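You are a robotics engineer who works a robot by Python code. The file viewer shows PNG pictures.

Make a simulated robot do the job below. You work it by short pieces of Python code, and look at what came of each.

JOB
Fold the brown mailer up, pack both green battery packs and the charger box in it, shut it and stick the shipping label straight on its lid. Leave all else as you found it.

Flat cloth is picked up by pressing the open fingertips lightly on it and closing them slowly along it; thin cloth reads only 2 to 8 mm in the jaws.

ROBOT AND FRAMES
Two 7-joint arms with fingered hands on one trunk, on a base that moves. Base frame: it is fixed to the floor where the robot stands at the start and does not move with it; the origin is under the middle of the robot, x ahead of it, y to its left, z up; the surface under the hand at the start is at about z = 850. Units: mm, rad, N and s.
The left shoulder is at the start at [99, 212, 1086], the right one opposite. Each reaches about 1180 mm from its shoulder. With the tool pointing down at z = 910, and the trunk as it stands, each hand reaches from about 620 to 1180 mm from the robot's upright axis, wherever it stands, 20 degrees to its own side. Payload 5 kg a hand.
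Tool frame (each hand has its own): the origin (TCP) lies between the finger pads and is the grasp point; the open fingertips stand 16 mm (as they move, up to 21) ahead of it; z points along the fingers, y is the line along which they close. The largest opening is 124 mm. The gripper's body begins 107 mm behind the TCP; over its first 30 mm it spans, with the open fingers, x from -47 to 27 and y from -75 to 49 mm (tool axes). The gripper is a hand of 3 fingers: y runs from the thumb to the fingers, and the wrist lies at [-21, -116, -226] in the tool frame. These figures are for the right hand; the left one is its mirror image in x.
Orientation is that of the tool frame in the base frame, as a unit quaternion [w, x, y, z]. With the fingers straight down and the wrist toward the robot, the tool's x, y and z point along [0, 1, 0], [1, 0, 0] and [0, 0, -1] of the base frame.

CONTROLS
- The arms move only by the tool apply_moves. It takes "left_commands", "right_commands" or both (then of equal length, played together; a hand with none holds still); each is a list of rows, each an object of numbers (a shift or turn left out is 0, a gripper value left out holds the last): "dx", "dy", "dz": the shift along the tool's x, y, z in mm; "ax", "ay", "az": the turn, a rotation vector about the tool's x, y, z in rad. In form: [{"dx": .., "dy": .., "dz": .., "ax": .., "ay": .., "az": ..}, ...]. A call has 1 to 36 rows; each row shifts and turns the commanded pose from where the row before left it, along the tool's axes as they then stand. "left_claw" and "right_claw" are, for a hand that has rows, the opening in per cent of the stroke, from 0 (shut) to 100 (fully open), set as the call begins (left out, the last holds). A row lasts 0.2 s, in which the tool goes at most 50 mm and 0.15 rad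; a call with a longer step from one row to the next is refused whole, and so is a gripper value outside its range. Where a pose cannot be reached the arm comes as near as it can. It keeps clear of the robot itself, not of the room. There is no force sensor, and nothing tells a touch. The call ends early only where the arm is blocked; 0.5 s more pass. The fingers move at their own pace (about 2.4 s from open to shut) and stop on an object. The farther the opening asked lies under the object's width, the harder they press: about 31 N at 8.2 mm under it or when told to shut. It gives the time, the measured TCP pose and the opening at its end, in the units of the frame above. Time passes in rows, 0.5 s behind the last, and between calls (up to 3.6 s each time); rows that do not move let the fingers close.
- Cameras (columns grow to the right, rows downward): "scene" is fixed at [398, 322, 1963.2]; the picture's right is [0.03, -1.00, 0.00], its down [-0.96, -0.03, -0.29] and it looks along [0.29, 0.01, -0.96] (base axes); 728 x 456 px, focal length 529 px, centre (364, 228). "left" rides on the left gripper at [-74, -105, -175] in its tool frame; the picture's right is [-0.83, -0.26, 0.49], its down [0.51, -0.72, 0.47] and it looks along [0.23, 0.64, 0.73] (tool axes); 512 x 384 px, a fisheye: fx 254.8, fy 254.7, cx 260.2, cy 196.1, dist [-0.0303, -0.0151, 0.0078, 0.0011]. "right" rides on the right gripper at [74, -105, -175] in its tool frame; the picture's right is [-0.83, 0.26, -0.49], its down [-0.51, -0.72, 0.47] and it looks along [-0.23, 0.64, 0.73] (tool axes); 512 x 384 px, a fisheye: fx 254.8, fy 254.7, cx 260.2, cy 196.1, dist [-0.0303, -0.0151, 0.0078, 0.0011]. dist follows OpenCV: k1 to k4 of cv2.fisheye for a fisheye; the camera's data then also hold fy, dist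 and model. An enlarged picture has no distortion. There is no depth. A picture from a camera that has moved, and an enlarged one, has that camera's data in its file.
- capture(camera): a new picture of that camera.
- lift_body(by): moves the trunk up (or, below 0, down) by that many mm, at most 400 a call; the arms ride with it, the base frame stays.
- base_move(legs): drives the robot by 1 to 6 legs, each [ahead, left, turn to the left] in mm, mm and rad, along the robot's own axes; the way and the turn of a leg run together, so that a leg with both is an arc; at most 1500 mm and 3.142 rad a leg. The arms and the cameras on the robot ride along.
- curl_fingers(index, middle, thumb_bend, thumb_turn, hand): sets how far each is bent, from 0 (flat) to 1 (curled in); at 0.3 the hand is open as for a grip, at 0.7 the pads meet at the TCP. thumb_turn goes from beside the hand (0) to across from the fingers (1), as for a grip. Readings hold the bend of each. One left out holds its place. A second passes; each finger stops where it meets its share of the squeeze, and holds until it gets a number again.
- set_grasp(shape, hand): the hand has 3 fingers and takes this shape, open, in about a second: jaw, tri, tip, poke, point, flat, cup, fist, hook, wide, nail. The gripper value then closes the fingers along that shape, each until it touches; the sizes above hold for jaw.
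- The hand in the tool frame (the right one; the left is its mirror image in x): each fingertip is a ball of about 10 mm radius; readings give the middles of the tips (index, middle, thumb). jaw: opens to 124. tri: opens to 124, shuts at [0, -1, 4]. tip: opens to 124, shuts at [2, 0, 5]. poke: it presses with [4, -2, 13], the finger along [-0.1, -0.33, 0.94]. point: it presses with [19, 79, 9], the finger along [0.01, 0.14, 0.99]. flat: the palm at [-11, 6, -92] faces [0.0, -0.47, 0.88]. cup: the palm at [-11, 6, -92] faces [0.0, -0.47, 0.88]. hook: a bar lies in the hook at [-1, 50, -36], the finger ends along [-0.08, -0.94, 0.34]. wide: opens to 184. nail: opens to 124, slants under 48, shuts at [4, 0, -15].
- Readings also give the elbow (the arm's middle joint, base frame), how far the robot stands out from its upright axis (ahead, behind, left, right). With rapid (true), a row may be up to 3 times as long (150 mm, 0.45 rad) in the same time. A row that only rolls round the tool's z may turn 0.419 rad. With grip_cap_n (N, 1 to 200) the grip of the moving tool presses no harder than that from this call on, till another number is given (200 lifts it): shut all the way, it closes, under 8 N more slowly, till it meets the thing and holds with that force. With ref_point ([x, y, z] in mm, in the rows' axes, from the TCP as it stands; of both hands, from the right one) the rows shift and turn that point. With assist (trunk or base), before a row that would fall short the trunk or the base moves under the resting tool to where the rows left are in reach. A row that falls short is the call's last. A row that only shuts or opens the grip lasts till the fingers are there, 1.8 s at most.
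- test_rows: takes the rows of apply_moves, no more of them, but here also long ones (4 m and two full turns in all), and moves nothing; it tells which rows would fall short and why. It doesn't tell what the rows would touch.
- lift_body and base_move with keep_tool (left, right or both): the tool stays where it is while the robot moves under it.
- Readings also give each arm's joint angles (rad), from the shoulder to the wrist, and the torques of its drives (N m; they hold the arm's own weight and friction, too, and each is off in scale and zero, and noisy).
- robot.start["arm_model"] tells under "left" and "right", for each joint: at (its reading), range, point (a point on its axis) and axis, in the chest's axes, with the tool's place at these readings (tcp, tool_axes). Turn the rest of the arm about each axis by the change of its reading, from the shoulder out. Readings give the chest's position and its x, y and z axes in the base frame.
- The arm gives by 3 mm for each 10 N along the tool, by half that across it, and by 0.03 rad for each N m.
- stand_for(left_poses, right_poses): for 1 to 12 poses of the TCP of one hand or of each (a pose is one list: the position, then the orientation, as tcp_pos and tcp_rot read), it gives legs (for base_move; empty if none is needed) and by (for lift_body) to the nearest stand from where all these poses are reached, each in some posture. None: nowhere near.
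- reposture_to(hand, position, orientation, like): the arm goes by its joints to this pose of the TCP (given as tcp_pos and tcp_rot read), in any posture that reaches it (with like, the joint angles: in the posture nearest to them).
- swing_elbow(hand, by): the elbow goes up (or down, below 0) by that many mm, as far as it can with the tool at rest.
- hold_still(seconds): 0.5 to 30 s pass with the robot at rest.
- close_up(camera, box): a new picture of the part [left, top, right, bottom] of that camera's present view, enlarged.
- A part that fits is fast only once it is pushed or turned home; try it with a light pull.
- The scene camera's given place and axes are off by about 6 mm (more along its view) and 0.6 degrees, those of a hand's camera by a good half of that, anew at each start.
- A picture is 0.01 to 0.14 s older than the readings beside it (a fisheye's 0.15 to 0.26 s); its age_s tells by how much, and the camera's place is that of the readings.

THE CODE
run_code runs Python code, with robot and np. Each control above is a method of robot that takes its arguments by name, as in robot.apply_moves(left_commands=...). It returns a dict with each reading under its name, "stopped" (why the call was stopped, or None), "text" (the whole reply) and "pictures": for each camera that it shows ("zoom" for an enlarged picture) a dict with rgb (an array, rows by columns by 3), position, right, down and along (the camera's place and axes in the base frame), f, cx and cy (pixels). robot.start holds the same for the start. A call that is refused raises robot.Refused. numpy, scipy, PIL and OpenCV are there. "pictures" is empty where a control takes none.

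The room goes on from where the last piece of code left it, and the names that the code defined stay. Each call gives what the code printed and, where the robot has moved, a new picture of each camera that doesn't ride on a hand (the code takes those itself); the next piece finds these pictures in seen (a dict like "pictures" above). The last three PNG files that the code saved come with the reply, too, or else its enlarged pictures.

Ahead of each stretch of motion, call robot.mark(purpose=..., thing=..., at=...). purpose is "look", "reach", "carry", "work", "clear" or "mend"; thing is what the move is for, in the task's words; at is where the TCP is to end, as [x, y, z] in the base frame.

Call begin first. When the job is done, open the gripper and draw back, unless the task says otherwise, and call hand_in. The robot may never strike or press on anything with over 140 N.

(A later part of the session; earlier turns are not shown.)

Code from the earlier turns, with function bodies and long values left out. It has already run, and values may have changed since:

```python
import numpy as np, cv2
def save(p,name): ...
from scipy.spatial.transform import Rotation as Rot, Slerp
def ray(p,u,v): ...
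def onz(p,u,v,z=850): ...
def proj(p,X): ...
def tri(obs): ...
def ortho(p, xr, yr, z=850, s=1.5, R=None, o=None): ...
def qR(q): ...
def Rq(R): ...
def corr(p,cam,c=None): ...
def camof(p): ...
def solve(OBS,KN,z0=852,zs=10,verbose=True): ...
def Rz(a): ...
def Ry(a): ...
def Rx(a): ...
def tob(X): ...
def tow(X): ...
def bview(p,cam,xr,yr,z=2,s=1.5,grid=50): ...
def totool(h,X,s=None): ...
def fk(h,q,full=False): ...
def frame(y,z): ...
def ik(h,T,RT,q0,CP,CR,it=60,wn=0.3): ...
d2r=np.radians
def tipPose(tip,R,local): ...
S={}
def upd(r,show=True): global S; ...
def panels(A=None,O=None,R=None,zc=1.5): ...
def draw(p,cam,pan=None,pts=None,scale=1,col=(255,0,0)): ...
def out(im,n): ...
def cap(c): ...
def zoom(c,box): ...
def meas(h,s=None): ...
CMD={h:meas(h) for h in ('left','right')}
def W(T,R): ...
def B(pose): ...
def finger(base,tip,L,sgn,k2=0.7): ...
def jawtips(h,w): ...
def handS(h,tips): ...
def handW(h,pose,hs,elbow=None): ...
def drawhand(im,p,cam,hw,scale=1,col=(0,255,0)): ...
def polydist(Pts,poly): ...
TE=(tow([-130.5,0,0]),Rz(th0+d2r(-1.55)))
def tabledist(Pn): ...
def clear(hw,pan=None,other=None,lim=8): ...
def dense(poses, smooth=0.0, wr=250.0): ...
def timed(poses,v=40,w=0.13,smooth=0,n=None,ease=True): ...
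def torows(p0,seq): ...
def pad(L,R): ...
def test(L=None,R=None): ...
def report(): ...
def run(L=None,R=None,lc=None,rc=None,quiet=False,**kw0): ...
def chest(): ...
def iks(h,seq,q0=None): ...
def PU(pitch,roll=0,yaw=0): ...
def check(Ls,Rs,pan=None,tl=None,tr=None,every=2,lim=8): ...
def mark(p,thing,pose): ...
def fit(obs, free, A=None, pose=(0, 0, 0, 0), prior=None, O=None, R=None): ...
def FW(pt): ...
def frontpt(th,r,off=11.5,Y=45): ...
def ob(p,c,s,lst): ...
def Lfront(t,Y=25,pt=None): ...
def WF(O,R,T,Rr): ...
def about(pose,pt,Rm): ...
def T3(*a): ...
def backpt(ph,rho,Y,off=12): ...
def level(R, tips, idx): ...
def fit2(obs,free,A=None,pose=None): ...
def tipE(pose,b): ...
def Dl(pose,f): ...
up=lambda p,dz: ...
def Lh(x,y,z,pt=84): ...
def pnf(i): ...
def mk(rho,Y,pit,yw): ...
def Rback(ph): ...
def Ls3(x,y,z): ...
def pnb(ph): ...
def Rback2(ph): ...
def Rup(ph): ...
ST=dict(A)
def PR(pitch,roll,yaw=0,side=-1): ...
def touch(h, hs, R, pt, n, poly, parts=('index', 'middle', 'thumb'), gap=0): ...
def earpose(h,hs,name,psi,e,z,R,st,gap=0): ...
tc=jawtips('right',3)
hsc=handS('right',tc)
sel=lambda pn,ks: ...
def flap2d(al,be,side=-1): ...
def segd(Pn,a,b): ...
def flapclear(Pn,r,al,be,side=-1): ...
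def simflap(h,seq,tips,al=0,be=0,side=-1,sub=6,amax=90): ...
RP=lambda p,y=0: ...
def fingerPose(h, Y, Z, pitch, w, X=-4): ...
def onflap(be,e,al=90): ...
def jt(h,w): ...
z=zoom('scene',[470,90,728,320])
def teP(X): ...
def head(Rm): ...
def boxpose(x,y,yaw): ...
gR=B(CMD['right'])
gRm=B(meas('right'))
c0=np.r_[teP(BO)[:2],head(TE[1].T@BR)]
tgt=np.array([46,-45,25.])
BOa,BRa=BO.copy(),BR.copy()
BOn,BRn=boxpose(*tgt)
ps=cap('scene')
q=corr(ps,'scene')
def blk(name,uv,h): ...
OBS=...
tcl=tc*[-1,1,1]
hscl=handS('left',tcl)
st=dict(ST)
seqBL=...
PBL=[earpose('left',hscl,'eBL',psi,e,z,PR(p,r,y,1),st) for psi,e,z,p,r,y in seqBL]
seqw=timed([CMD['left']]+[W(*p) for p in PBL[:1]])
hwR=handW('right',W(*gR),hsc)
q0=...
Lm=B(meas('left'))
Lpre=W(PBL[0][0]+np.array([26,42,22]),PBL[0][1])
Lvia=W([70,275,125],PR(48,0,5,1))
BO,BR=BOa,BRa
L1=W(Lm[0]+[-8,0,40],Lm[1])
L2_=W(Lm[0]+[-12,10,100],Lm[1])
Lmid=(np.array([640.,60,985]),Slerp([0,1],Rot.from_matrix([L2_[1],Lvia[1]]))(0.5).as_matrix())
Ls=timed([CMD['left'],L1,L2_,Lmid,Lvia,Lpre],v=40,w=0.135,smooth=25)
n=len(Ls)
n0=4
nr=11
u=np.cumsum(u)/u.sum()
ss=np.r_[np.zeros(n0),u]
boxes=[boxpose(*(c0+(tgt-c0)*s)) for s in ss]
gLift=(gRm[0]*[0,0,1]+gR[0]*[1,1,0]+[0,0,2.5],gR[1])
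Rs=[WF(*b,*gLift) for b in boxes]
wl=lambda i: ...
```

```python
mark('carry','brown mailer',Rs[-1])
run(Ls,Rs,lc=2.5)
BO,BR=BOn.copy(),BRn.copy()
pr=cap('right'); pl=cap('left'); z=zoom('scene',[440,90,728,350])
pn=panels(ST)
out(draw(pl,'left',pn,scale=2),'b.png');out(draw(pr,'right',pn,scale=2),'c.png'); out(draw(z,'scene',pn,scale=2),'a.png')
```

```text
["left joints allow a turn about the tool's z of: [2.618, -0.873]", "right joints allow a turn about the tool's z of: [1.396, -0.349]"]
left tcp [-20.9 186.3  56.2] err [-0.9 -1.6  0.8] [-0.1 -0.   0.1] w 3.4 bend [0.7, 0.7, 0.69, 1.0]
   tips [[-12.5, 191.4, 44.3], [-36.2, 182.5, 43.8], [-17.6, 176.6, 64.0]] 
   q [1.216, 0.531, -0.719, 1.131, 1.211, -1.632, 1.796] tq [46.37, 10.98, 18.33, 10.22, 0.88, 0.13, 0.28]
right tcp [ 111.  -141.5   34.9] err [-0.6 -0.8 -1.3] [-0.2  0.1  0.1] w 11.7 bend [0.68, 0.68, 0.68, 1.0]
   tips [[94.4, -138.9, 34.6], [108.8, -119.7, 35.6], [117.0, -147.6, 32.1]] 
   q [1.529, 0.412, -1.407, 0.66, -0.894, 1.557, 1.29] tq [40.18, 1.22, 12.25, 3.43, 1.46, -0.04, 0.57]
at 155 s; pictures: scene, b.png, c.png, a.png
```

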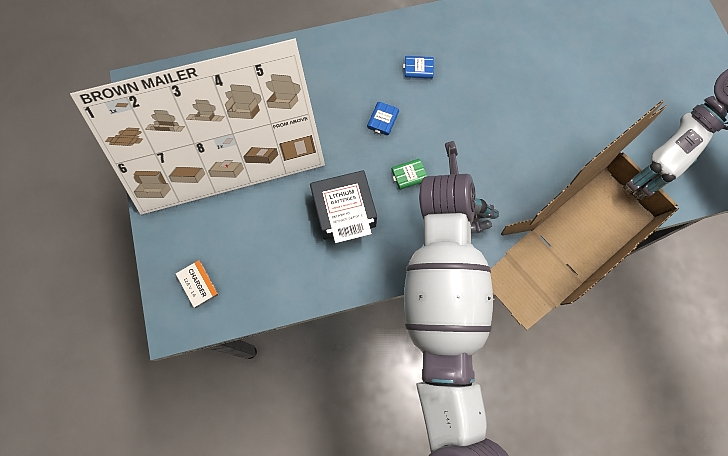

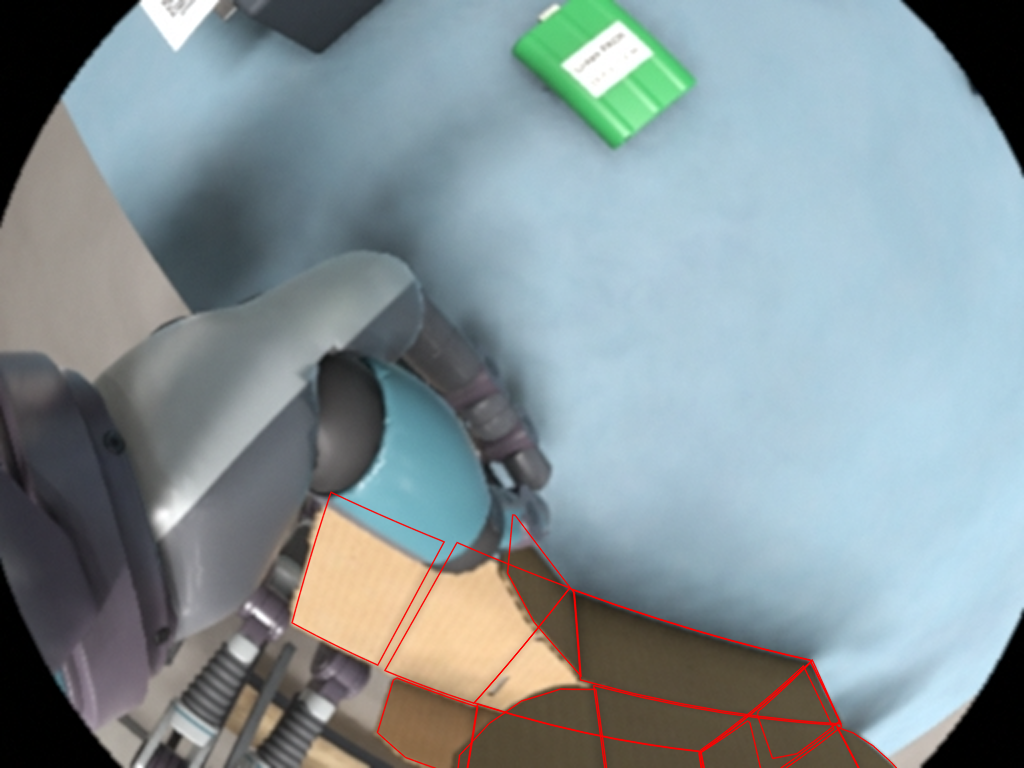

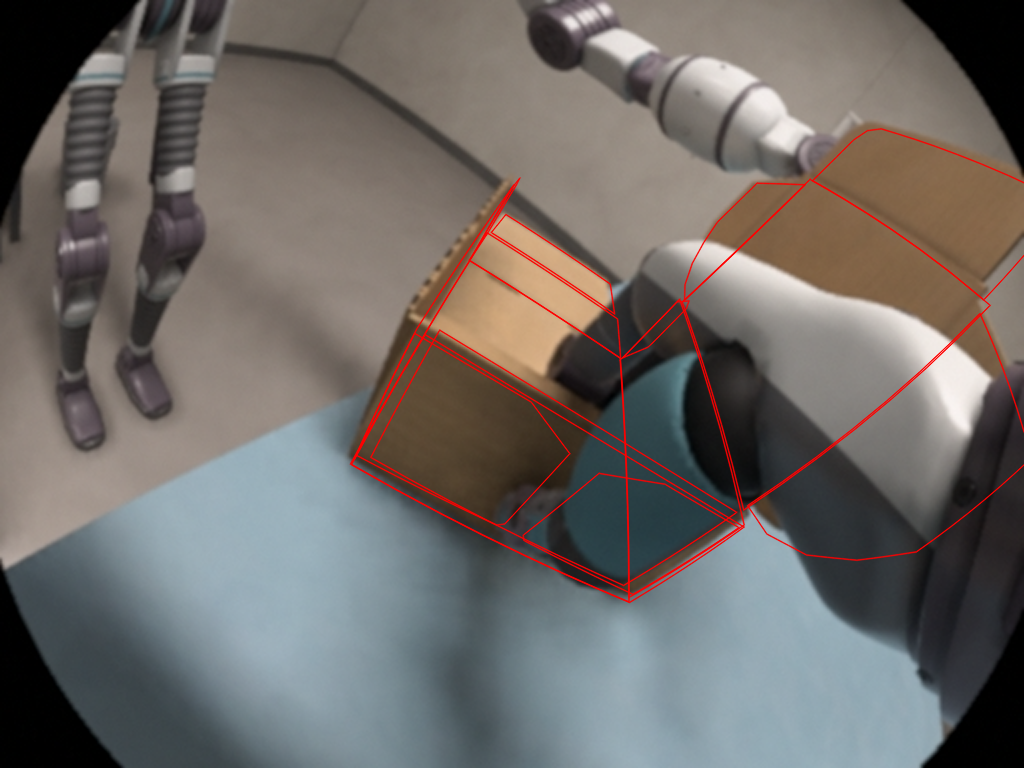

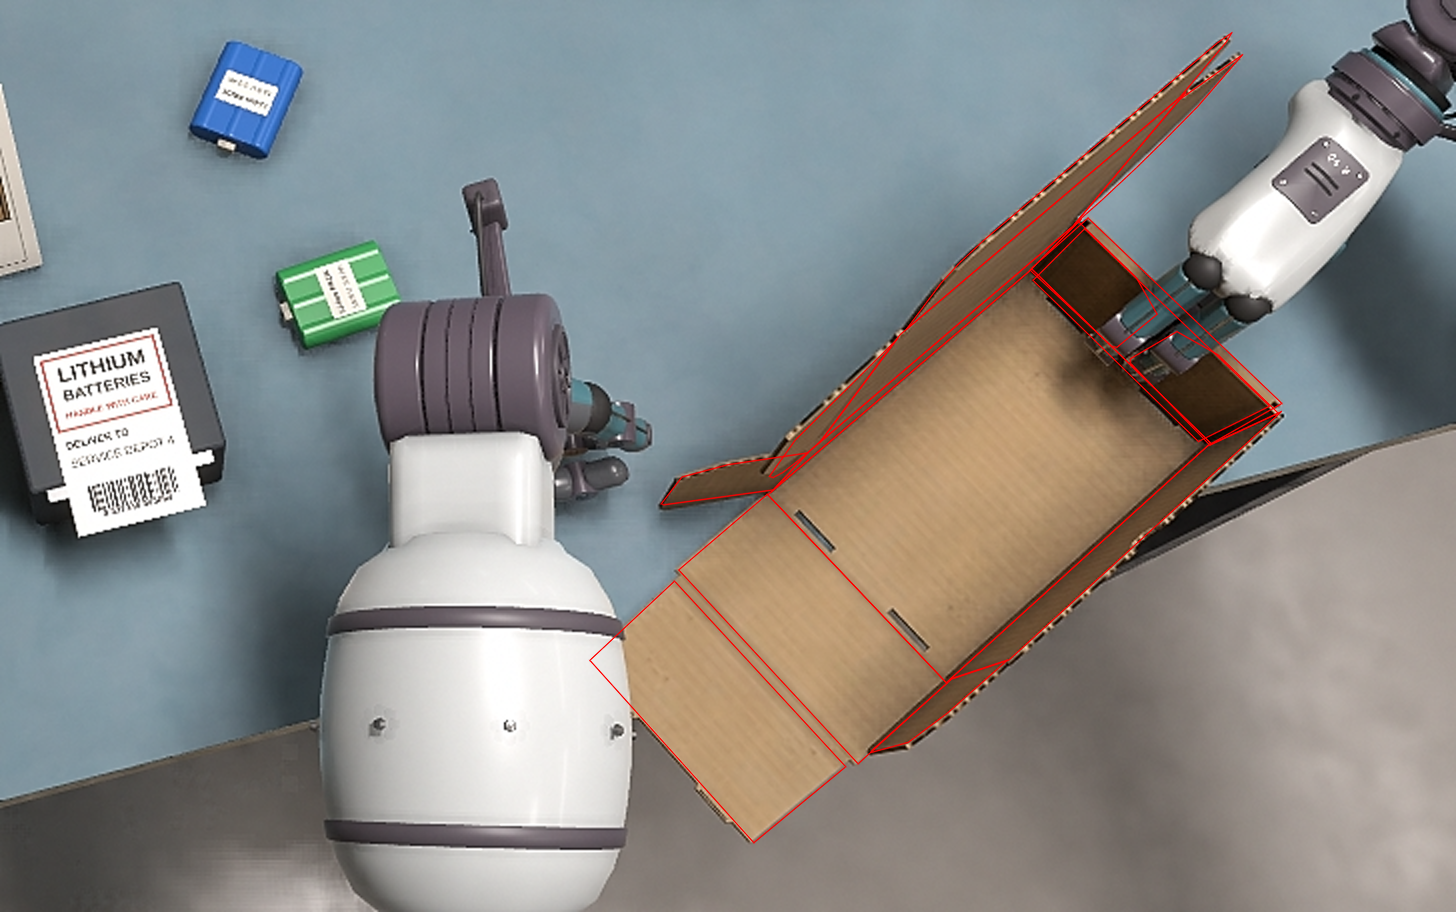

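```python
ST.update(front=86); st=dict(ST)
seqBL=[(-32,56,30,33,0,30),(-10,55,29,33,2,27),(15,54,29,34,8,20),(45,52,28,36,24,10),(75,52,27,38,46,0),(105,52,27,40,64,-3),(135,52,27,40,76,-13),(166,52,27,40,84,-26)]
PBL=[earpose('left',hscl,'eBL',psi,e,z,PR(p,r,y,1),st) for psi,e,z,p,r,y in seqBL]
hwR=handW('right',W(*gR),hsc); q0=np.array(S['left_joint angles'])
for p,s in zip(PBL,seqBL):
    qq=iks('left',[W(*p)]*3,q0)[-1]; q0=qq[0]
    print(s[0],p[0].round(1),round(qq[1]),round(qq[2],2),clear(handW('left',W(*p),hscl,qq[3]),{**panels({**st,'eBL':s[0]}),**OBS},hwR,lim=12))
Ls=timed([CMD['left'],W(PBL[0][0]+[8,4,3],PBL[0][1])]+[W(*p) for p in PBL[1:]],v=24,w=0.13,smooth=10); print(len(Ls))
Rs=[W((gR[0]+gLift[0])/2,gR[1]),W(*gR)]
test(Ls,Rs)
```

```text
-32 [134.5 153.3  35.4] 0 0.46 index-table:12 middle-eBL:-0 middle_tip-eBL:2
-10 [112.9 170.3  35.2] 0 0.53 index-table:12 middle-eBL:1 middle_tip-eBL:-0 thumb-eBL:7 thumb_tip-eBL:10
15 [ 83.7 176.5  36.6] 0 0.64 middle-eBL:2 middle_tip-eBL:-0 thumb-eBL:-0 thumb_tip-eBL:2 middle-oL:10 middle_tip-oL:10
45 [ 58.7 171.2  37.2] 0 0.74 middle-table:12 middle_tip-table:11 middle_tip-eBL:12 thumb-eBL:-0 thumb_tip-eBL:2 middle-oL:9 middle_tip-oL:8
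75 [ 34.5 150.5  37.9] 0 0.64 middle-table:11 middle_tip-table:10 index_tip-eBL:10 thumb-eBL:-0 thumb_tip-eBL:-0 middle-oL:8 middle_tip-oL:7
105 [ 24.7 122.6  38.7] 0 0.61 middle_tip-table:11 middle_tip-bottom:10 index-eBL:2 index_tip-eBL:-0 thumb-eBL:6 thumb_tip-eBL:4 middle-oL:10 middle_tip-oL:8
135 [26.  98.4 38.8] 0 0.61 middle_tip-table:12 middle-bottom:11 middle_tip-bottom:9 index-eBL:1 index_tip-eBL:-0
166 [40.2 75.1 38.3] 0 0.62 middle_tip-table:12 middle-bottom:12 middle_tip-bottom:9 index-back:6 index-lid:9 index-wL:11 index-eBL:-0 index_tip-eBL:1
15
every row is in reach
left fingertips at the last pose, as now bent (base frame): [[757.0, -103.0, 891.0], [741.0, -99.0, 872.0], [743.0, -123.0, 887.0]]
right fingertips at the last pose, as now bent (base frame): [[822.0, -280.0, 876.0], [839.0, -264.0, 877.0], [843.0, -292.0, 872.0]]
at 155 s; pictures: scene
```

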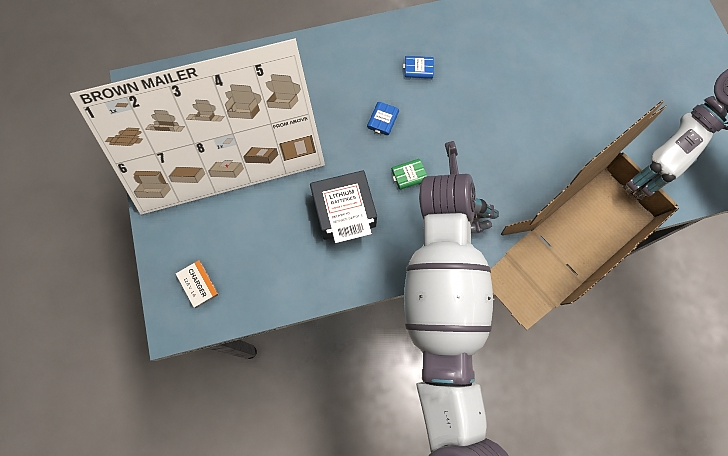

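```python
mark('work','back-left ear of the mailer',Ls[-1])
run(Ls,Rs)
pr=cap('right'); pl=cap('left'); z=zoom('scene',[440,90,728,350])
st=dict(ST); st['eBL']=166; pn=panels(st)
out(draw(pl,'left',pn,scale=2),'b.png'); out(draw(z,'scene',pn,scale=2),'a.png')
```

```text
["left joints allow a turn about the tool's z of: [1.571, -1.92]", "right joints allow a turn about the tool's z of: [1.396, -0.349]"]
left tcp [41.  74.3 38.6] err [ 0.9 -0.7  0.3] [-0.1  0.1 -0.3] w 4.1 bend [0.69, 0.69, 0.69, 1.0]
   tips [[55.8, 71.4, 41.9], [46.8, 84.5, 22.2], [31.3, 65.6, 37.2]] 
   q [0.86, 0.503, -0.942, 1.836, -0.112, -1.267, 2.295] tq [33.81, 6.09, 18.69, 11.53, -1.39, 0.5, 0.46]
right tcp [  -3.1 -118.6   32.7] err [ 0.4 -0.4  5.7] [0.2 0.  0.1] w 12.3 bend [0.68, 0.68, 0.68, 1.0]
   tips [[-11.9, -104.4, 32.4], [12.0, -102.8, 33.6], [-3.9, -127.2, 29.9]] 
   q [1.527, 0.4, -1.405, 0.632, -0.892, 1.564, 1.274] tq [32.78, 1.32, 6.79, 1.21, -0.33, -1.47, 0.28]
at 159 s; pictures: scene, b.png, a.png
```

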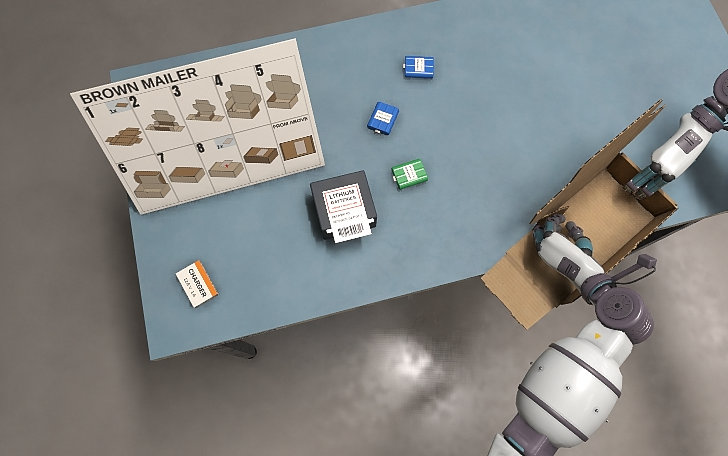

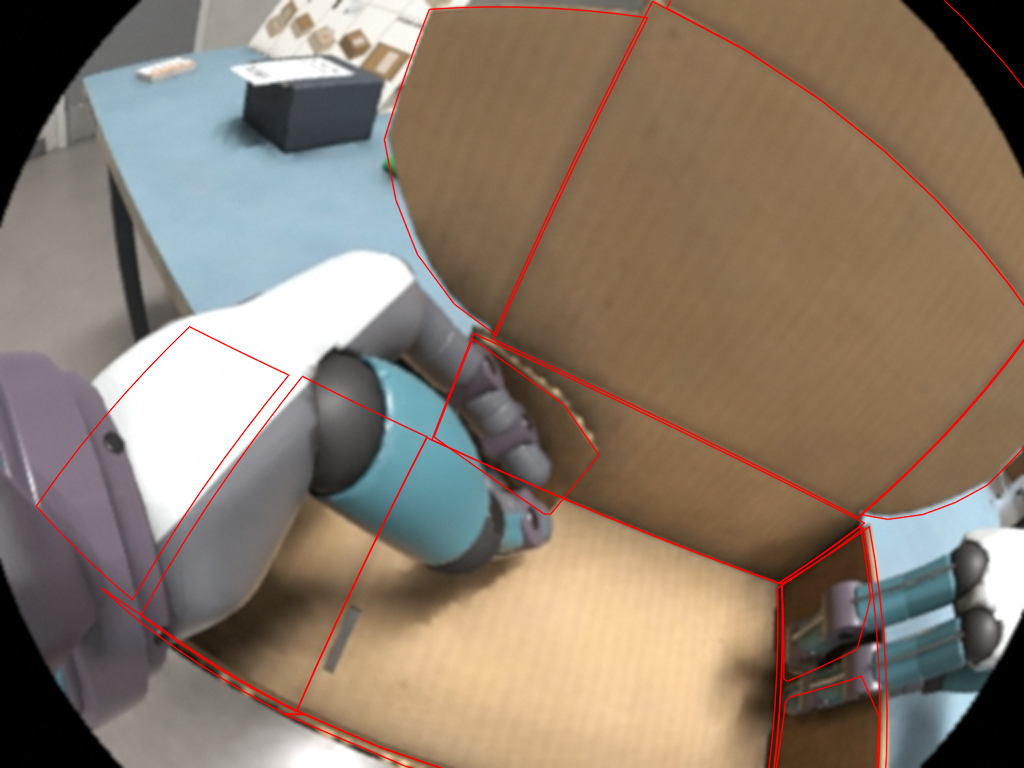

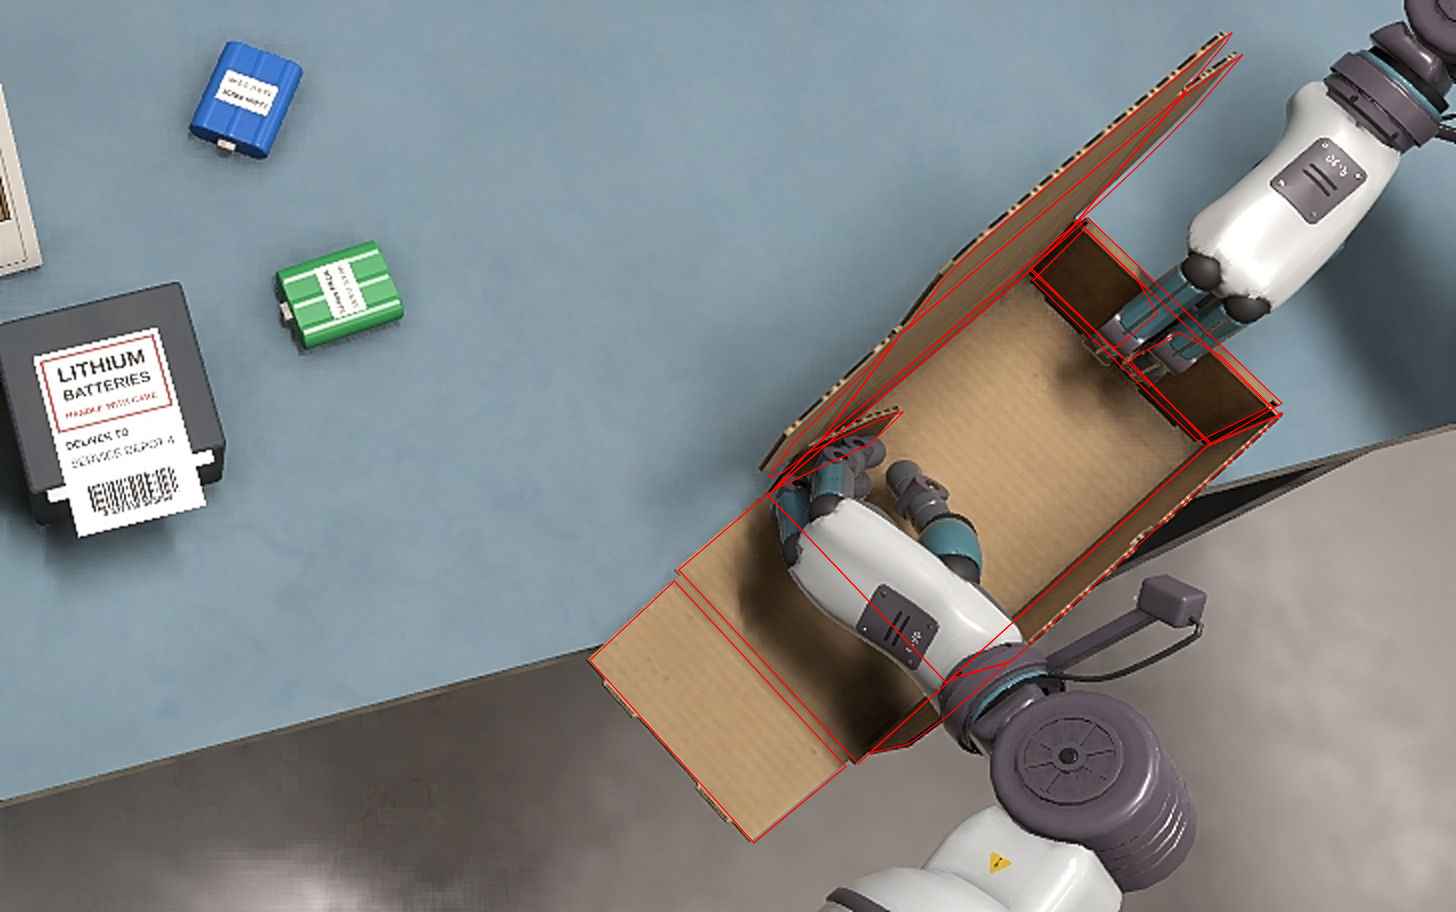

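```python
ST['eBL']=85; st=dict(ST)
seqFL=[(0,54,34,40,140,-30),(25,54,34,40,148,-24),(55,52,34,42,155,-8),(85,52,34,44,162,2),(110,52,34,45,168,8),(138,52,34,45,172,14),(166,52,34,45,176,22)]
PFL=[earpose('left',hscl,'eFL',psi,e,z,PR(p,r,y,1),st) for psi,e,z,p,r,y in seqFL]
for p,s in zip(PFL,seqFL):
    print(s[0],p[0].round(1),clear(handW('left',W(*p),hscl),panels({**st,'eFL':s[0]}),hwR,lim=12))
way=[CMD['left'],W([24,98,41],PR(40,84,-22,1)),W([10,132,44],PR(40,88,-18,1)),W([-12,185,47],PR(40,102,-16,1)),W([-52,226,48],PR(40,118,-20,1)),W([-104,226,44],PR(40,132,-28,1)),W(PFL[0][0]+np.array([-14,12,0]),PFL[0][1])]
La=timed(way,v=35,w=0.14,smooth=16,ease=True)
Lb=timed([La[-1]]+[W(*p) for p in PFL[1:]],v=24,w=0.12,smooth=10)
Ls=timed([CMD['left']]+La[:-2]+[way[-1]]+[W(*p) for p in PFL],v=27,w=0.135,smooth=8); print(len(La),len(Lb),len(Ls))
check(Ls,None,{**sel(panels(st),['front','back','lid','wL','eFL','eBL','oL','iL','bottom']),**OBS},tl=tcl,tr=jt('right',7),every=1,lim=10)
test(Ls,None)
```

```text
0 [-110.8  172.6   41.1] index-eFL:7 middle-eFL:-0 middle_tip-eFL:2
25 [-81.5 177.9  42.9] index-eFL:5 index_tip-eFL:7 middle-eFL:0 middle_tip-eFL:-0
55 [-52.5 167.4  44.8] index-eFL:4 index_tip-eFL:4 middle-eFL:1 middle_tip-eFL:-0
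85 [-32.3 144.5  46. ] index-eFL:0 index_tip-eFL:-0 middle-eFL:3 middle_tip-eFL:2
110 [-26.  123.4  46.3] index-eFL:1 index_tip-eFL:-0 middle-eFL:9 middle_tip-eFL:8 middle-eBL:1 middle_tip-eBL:8
138 [-29.9  98.1  45.9] index-eFL:0 index_tip-eFL:-0
166 [-45.8  77.   44.6] index_tip-front:12 index-eFL:-0 index_tip-eFL:-0
10 14 23
0 L 0/0.64 index-eBL:-14 middle-eBL:-13 | R 0/0.45 thumb_tip-bottom:10
1 L 0/0.58 index-eBL:-14 index_tip-eBL:4 middle-eBL:-11 middle_tip-eBL:-8 thumb-eBL:6 | R 0/0.45 thumb_tip-bottom:10
2 L 0/0.52 index-eBL:-3 index_tip-eBL:-6 middle_tip-eBL:8 thumb-eBL:1 thumb_tip-eBL:-4 | R 0/0.45 thumb_tip-bottom:10
3 L 0/0.48  | R 0/0.45 thumb_tip-bottom:10
4 L 0/0.44  | R 0/0.44 thumb_tip-bottom:10
5 L 0/0.41  | R 0/0.44 thumb_tip-bottom:10
6 L 0/0.37  | R 0/0.44 thumb_tip-bottom:10
7 L 0/0.33  | R 0/0.44 thumb_tip-bottom:10
8 L 0/0.31  | R 0/0.44 thumb_tip-bottom:10
9 L 0/0.31  | R 0/0.44 thumb_tip-bottom:10
10 L 0/0.33 middle-eFL:10 | R 0/0.44 thumb_tip-bottom:10
11 L 0/0.37 index-eFL:-4 index_tip-eFL:2 middle-eFL:-12 middle_tip-eFL:-10 | R 0/0.44 thumb_tip-bottom:10
12 L 0/0.42 index-eFL:-10 index_tip-eFL:-10 middle-eFL:4 middle_tip-eFL:5 thumb-eFL:3 thumb_tip-eFL:-1 | R 0/0.44 thumb_tip-bottom:10
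13 L 0/0.47 index-eFL:-1 index_tip-eFL:-1 thumb-eFL:-9 thumb_tip-eFL:-11 | R 0/0.44 thumb_tip-bottom:10
14 L 0/0.54 index-eFL:8 index_tip-eFL:8 thumb-eFL:-13 thumb_tip-eFL:-0 | R 0/0.44 thumb_tip-bottom:10
15 L 0/0.61 thumb-eFL:-3 | R 0/0.44 thumb_tip-bottom:10
16 L 0/0.68 thumb-eFL:8 | R 0/0.44 thumb_tip-bottom:10
17 L 0/0.77  | R 0/0.44 thumb_tip-bottom:10
18 L 0/0.85 middle-eBL:3 middle_tip-eBL:7 | R 0/0.44 thumb_tip-bottom:10
19 L 0/0.94 middle-eBL:9 | R 0/0.44 thumb_tip-bottom:10
20 L 0/1.02  | R 0/0.44 thumb_tip-bottom:10
21 L 0/1.07  | R 0/0.44 thumb_tip-bottom:10
22 L 0/1.10  | R 0/0.44 thumb_tip-bottom:10
every row is in reach
left fingertips at the last pose, as now bent (base frame): [[674.0, -179.0, 899.0], [697.0, -170.0, 898.0], [675.0, -160.0, 882.0]]
at 159 s; pictures: scene
```

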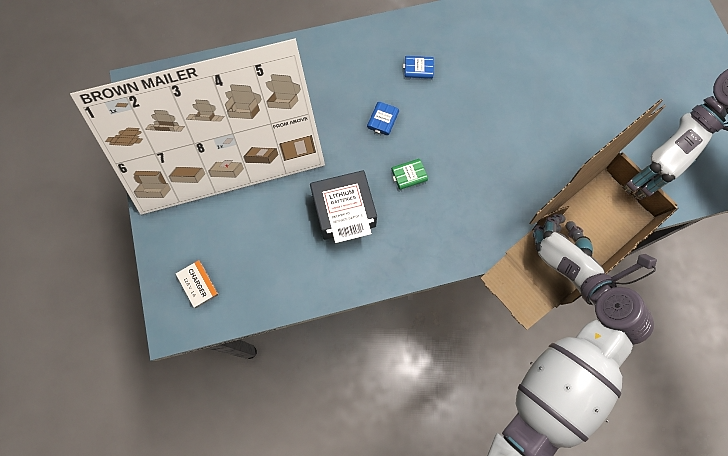

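```python
seqFL=[(0,54,34,40,140,-30),(25,52,34,40,148,-24),(55,48,34,42,155,-8),(85,43,34,44,162,0),(110,42,34,45,168,4),(138,47,34,45,172,12),(166,52,34,45,176,22)]
PFL=[earpose('left',hscl,'eFL',psi,e,z,PR(p,r,y,1),st) for psi,e,z,p,r,y in seqFL]
for p,s in zip(PFL,seqFL):
    print(s[0],p[0].round(1),clear(handW('left',W(*p),hscl),panels({**st,'eFL':s[0]}),hwR,lim=12))
Ls=timed([CMD['left']]+La[:-2]+[way[-1]]+[W(*p) for p in PFL],v=27,w=0.135,smooth=8)
mark('work','front-left ear of the mailer',Ls[-1])
run(Ls,None)
pr=cap('right'); pl=cap('left'); z=zoom('scene',[440,90,728,350])
st=dict(ST); st['eFL']=166; pn=panels(st)
out(draw(pl,'left',pn,scale=2),'b.png'); out(draw(z,'scene',pn,scale=2),'a.png')
```

```text
0 [-110.8  172.6   41.1] index-eFL:7 middle-eFL:-0 middle_tip-eFL:2
25 [-82.4 176.1  42.9] index-eFL:5 index_tip-eFL:7 middle-eFL:0 middle_tip-eFL:-0
55 [-55.8 165.1  44.6] index-eFL:4 index_tip-eFL:4 middle-eFL:1 middle_tip-eFL:-0
85 [-41.4 143.6  45.4] index-eFL:0 index_tip-eFL:-0 middle-eFL:4 middle_tip-eFL:2
110 [-35.6 126.6  45.7] index-eFL:0 index_tip-eFL:-0 middle-eFL:11 middle_tip-eFL:9 middle-eBL:10
138 [-33.4 101.7  45.6] index-eFL:0 index_tip-eFL:-0
166 [-45.8  77.   44.6] index_tip-front:12 index-eFL:-0 index_tip-eFL:-0
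["left joints allow a turn about the tool's z of: [6.283, -0.698]"]
left tcp [-46.1  76.7  44.9] err [-0.3 -0.3  0.3] [-0.2 -0.1 -0.1] w 2.7 bend [0.68, 0.69, 0.69, 1.0]
   tips [[-57.8, 68.2, 50.4], [-34.9, 61.2, 47.9], [-44.5, 82.8, 33.4]] 
   q [0.883, 0.543, -0.716, 1.408, -0.986, 1.021, 1.719] tq [36.57, 10.22, 16.97, 12.63, 2.39, 0.24, 0.71]
right tcp [  -3.  -118.5   32.3] err [ 0.5 -0.2  5.3] [0.2 0.  0.2] w 11.7 bend [0.67, 0.68, 0.68, 1.0]
   tips [[-9.1, -103.3, 30.9], [12.1, -102.6, 33.2], [-3.7, -127.0, 29.5]] 
   q [1.529, 0.403, -1.405, 0.637, -0.894, 1.564, 1.274] tq [33.11, 1.52, 7.07, 0.92, -0.34, -1.27, 0.3]
at 164 s; pictures: scene, b.png, a.png
```

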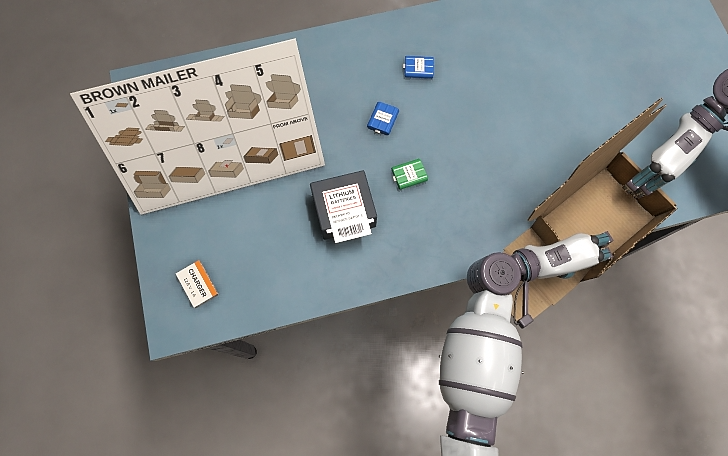

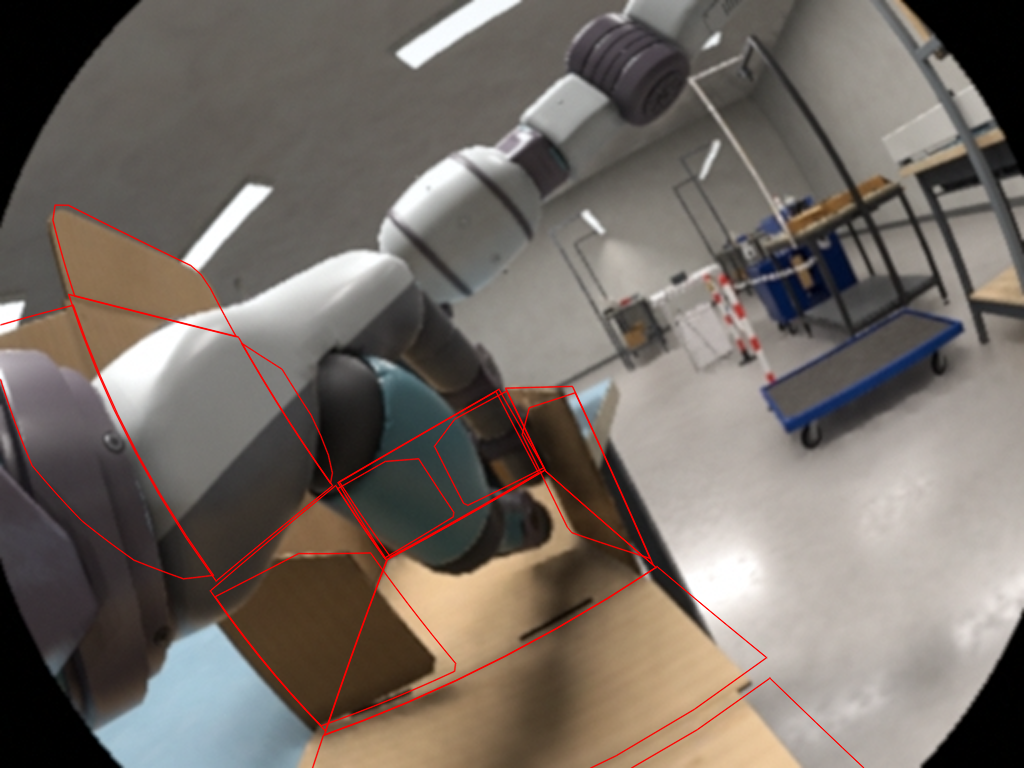

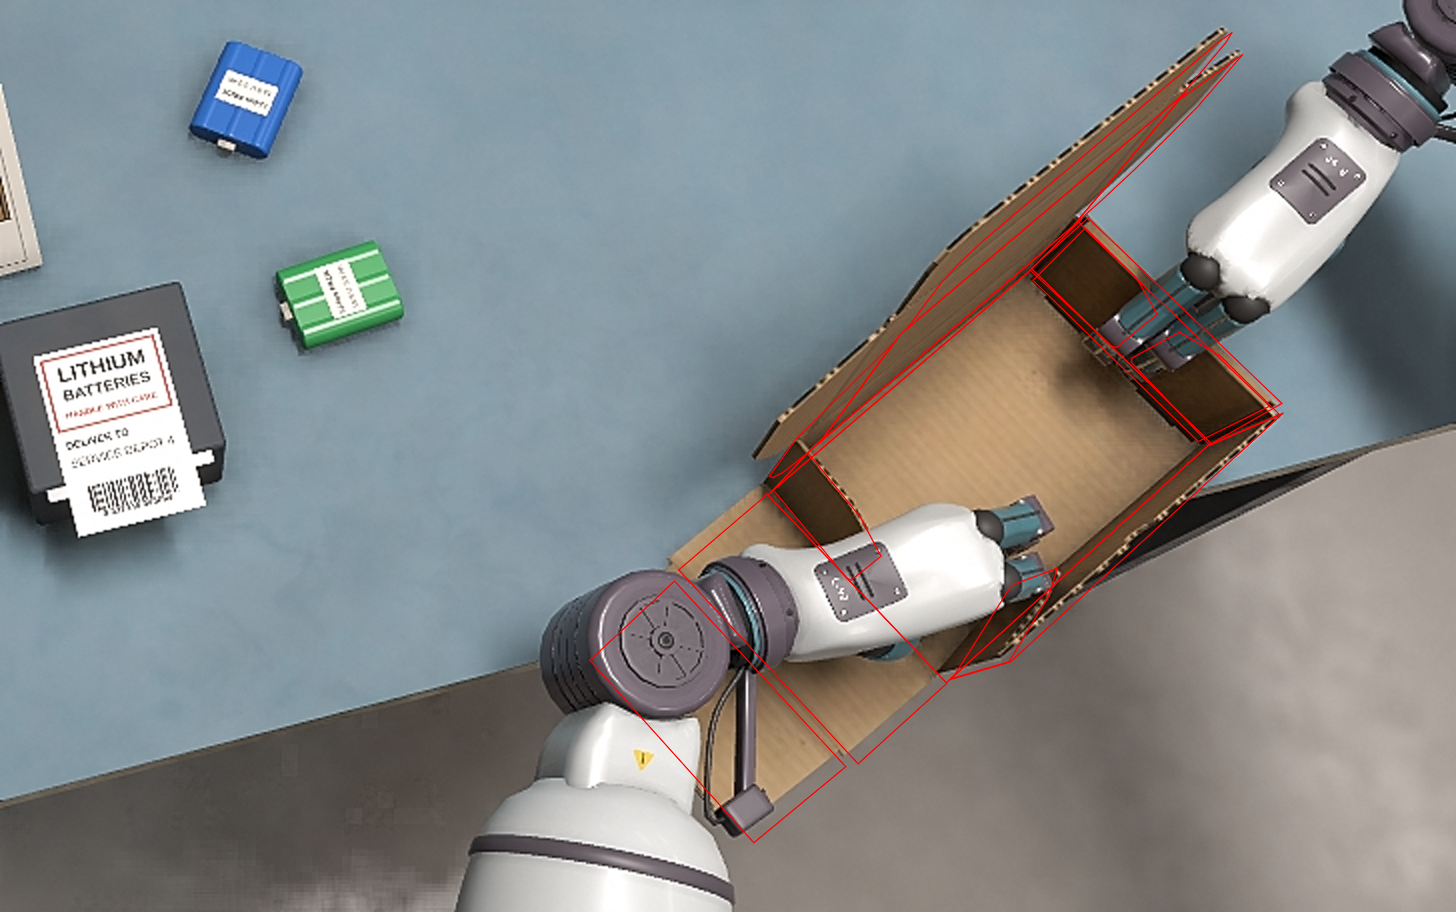

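```python
BO,BR=BO+BR@[3.2,0,0],BR@Rz(d2r(-1.5))
ST.update(eBL=86,eFL=88); st=dict(ST)
LP=lambda p,y=0:PR(p,180,y,1)
wayL=[CMD['left'],W([-37,98,48],PR(45,176,14,1)),W([-38,160,56],PR(42,178,8,1)),W([-30,276,57],LP(24,2)),W([-20,328,8],LP(6)),W([-18,308,-50],LP(-8)),W([-18,242,-52],LP(-10))]
Ls=timed(wayL,v=38,w=0.12,smooth=20); print(len(Ls))
check(Ls,None,{**sel(panels(st),['front','back','lid','wL','eFL','eBL','oL','iL','bottom']),**OBS},tl=tcl,tr=jt('right',7),every=1,lim=30)
test(Ls,None)
```

```text
13
0 L 0/0.99 index-front:15 index_tip-front:15 thumb-front:26 thumb_tip-front:25 index-eFL:17 index_tip-eFL:28 middle-eFL:20 thumb-eFL:-15 thumb_tip-eFL:13 thumb-eBL:24 thumb-oL:21 thumb-bottom:21 thumb_tip-bottom:23 | R 0/0.45 index-table:20 index_tip-table:16 middle-table:20 middle_tip-table:15 thumb-table:13 thumb_tip-table:11 index-bottom:17 index_tip-bottom:13 middle-bottom:17 middle_tip-bottom:12 thumb-bottom:14 thumb_tip-bottom:10
1 L 0/0.99 index-front:22 index_tip-front:22 index-eFL:-14 index_tip-eFL:-7 middle-eFL:-10 middle_tip-eFL:-2 thumb-eFL:4 thumb_tip-eFL:-1 middle-eBL:17 middle_tip-eBL:21 thumb-oL:25 thumb_tip-oL:28 thumb-bottom:30 thumb_tip-bottom:29 | R 0/0.45 index-table:20 index_tip-table:16 middle-table:20 middle_tip-table:15 thumb-table:13 thumb_tip-table:11 index-bottom:17 index_tip-bottom:13 middle-bottom:17 middle_tip-bottom:12 thumb-bottom:14 thumb_tip-bottom:10
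2 L 0/0.94 index-eFL:23 index_tip-eFL:22 middle-eFL:19 middle_tip-eFL:17 middle-eBL:29 middle_tip-eBL:28 thumb-oL:28 thumb-iL:30 | R 0/0.45 index-table:20 index_tip-table:16 middle-table:20 middle_tip-table:15 thumb-table:13 thumb_tip-table:11 index-bottom:17 index_tip-bottom:13 middle-bottom:17 middle_tip-bottom:12 thumb-bottom:14 thumb_tip-bottom:10
3 L 0/0.94 thumb-iL:26 | R 0/0.45 index-table:20 index_tip-table:16 middle-table:20 middle_tip-table:15 thumb-table:13 thumb_tip-table:11 index-bottom:17 index_tip-bottom:13 middle-bottom:17 middle_tip-bottom:12 thumb-bottom:14 thumb_tip-bottom:10
4 L 0/0.97 thumb-iL:23 | R 0/0.45 index-table:20 index_tip-table:16 middle-table:20 middle_tip-table:15 thumb-table:13 thumb_tip-table:11 index-bottom:17 index_tip-bottom:13 middle-bottom:17 middle_tip-bottom:12 thumb-bottom:14 thumb_tip-bottom:10
5 L 0/0.96 thumb-iL:23 thumb_tip-iL:29 | R 0/0.45 index-table:20 index_tip-table:16 middle-table:20 middle_tip-table:15 thumb-table:13 thumb_tip-table:11 index-bottom:17 index_tip-bottom:13 middle-bottom:17 middle_tip-bottom:12 thumb-bottom:14 thumb_tip-bottom:10
6 L 0/0.83 thumb-iL:19 thumb_tip-iL:18 | R 0/0.45 index-table:20 index_tip-table:16 middle-table:20 middle_tip-table:15 thumb-table:13 thumb_tip-table:11 index-bottom:17 index_tip-bottom:13 middle-bottom:17 middle_tip-bottom:12 thumb-bottom:14 thumb_tip-bottom:10
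7 L 0/0.69 index_tip-iL:30 middle_tip-iL:29 thumb-iL:28 thumb_tip-iL:24 | R 0/0.45 index-table:20 index_tip-table:16 middle-table:20 middle_tip-table:15 thumb-table:13 thumb_tip-table:11 index-bottom:17 index_tip-bottom:13 middle-bottom:17 middle_tip-bottom:12 thumb-bottom:14 thumb_tip-bottom:10
8 L 0/0.54 index_tip-iL:28 middle_tip-iL:27 | R 0/0.45 index-table:20 index_tip-table:16 middle-table:20 middle_tip-table:15 thumb-table:13 thumb_tip-table:11 index-bottom:17 index_tip-bottom:13 middle-bottom:17 middle_tip-bottom:12 thumb-bottom:14 thumb_tip-bottom:10
9 L 0/0.36 index-iL:29 index_tip-iL:27 middle-iL:29 middle_tip-iL:26 | R 0/0.45 index-table:20 index_tip-table:16 middle-table:20 middle_tip-table:15 thumb-table:13 thumb_tip-table:11 index-bottom:17 index_tip-bottom:13 middle-bottom:17 middle_tip-bottom:12 thumb-bottom:14 thumb_tip-bottom:10
10 L 0/0.22 index-iL:26 index_tip-iL:30 middle-iL:28 middle_tip-iL:29 | R 0/0.45 index-table:20 index_tip-table:16 middle-table:20 middle_tip-table:15 thumb-table:13 thumb_tip-table:11 index-bottom:17 index_tip-bottom:13 middle-bottom:17 middle_tip-bottom:12 thumb-bottom:14 thumb_tip-bottom:10
11 L 0/0.22 index-iL:17 middle-iL:21 middle_tip-iL:30 | R 0/0.45 index-table:20 index_tip-table:16 middle-table:20 middle_tip-table:15 thumb-table:13 thumb_tip-table:11 index-bottom:17 index_tip-bottom:13 middle-bottom:17 middle_tip-bottom:12 thumb-bottom:14 thumb_tip-bottom:10
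12 L 0/0.22 index-iL:14 middle-iL:18 | R 0/0.45 index-table:20 index_tip-table:16 middle-table:20 middle_tip-table:15 thumb-table:13 thumb_tip-table:11 index-bottom:17 index_tip-bottom:13 middle-bottom:17 middle_tip-bottom:12 thumb-bottom:14 thumb_tip-bottom:10
every row is in reach
left fingertips at the last pose, as now bent (base frame): [[592.0, -24.0, 811.0], [610.0, -9.0, 810.0], [601.0, -21.0, 786.0]]
at 164 s; pictures: scene
```

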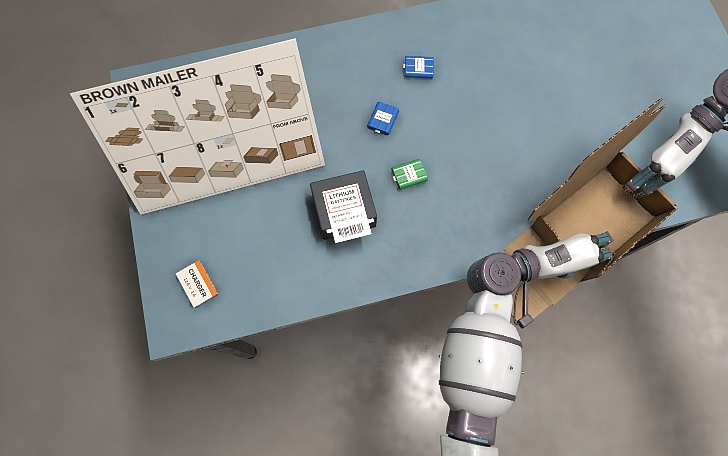

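```python
mark('reach','left side wall of the mailer',Ls[-1])
run(Ls,None)
pr=cap('right'); z=zoom('scene',[480,110,700,340])
pn=panels(ST)
out(draw(z,'scene',pn,scale=2),'a.png'); print(z['rgb'].shape)
zr=zoom('right',[200,70,360,200]); out(draw(zr,'right',pn,scale=2),'c.png')
```

```text
["left joints allow a turn about the tool's z of: [0.175, -2.618]"]
left tcp [-17.1 242.2 -54. ] err [ 0.9  0.2 -2. ] [-0.2 -0.2  0. ] w 2.3 bend [0.68, 0.69, 0.69, 1.0]
   tips [[-25.9, 239.2, -42.1], [-1.6, 239.0, -42.9], [-16.9, 236.3, -65.7]] 
   q [0.714, 0.244, -0.215, 0.572, -0.374, 1.834, 0.97] tq [31.32, 10.94, 7.55, 11.33, 1.37, 0.29, 0.52]
right tcp [  -1.7 -119.3   31.8] err [ 1.9 -0.9  4.8] [ 0.2 -0.1  0.1] w 12.9 bend [0.67, 0.68, 0.68, 1.0]
   tips [[-10.7, -104.6, 31.7], [12.9, -103.1, 32.7], [-2.3, -127.9, 29.0]] 
   q [1.525, 0.4, -1.405, 0.63, -0.894, 1.562, 1.272] tq [32.99, 1.91, 6.82, 1.2, -0.31, -0.66, 0.39]
(456, 728, 3)
at 167 s; pictures: scene, a.png, c.png
```

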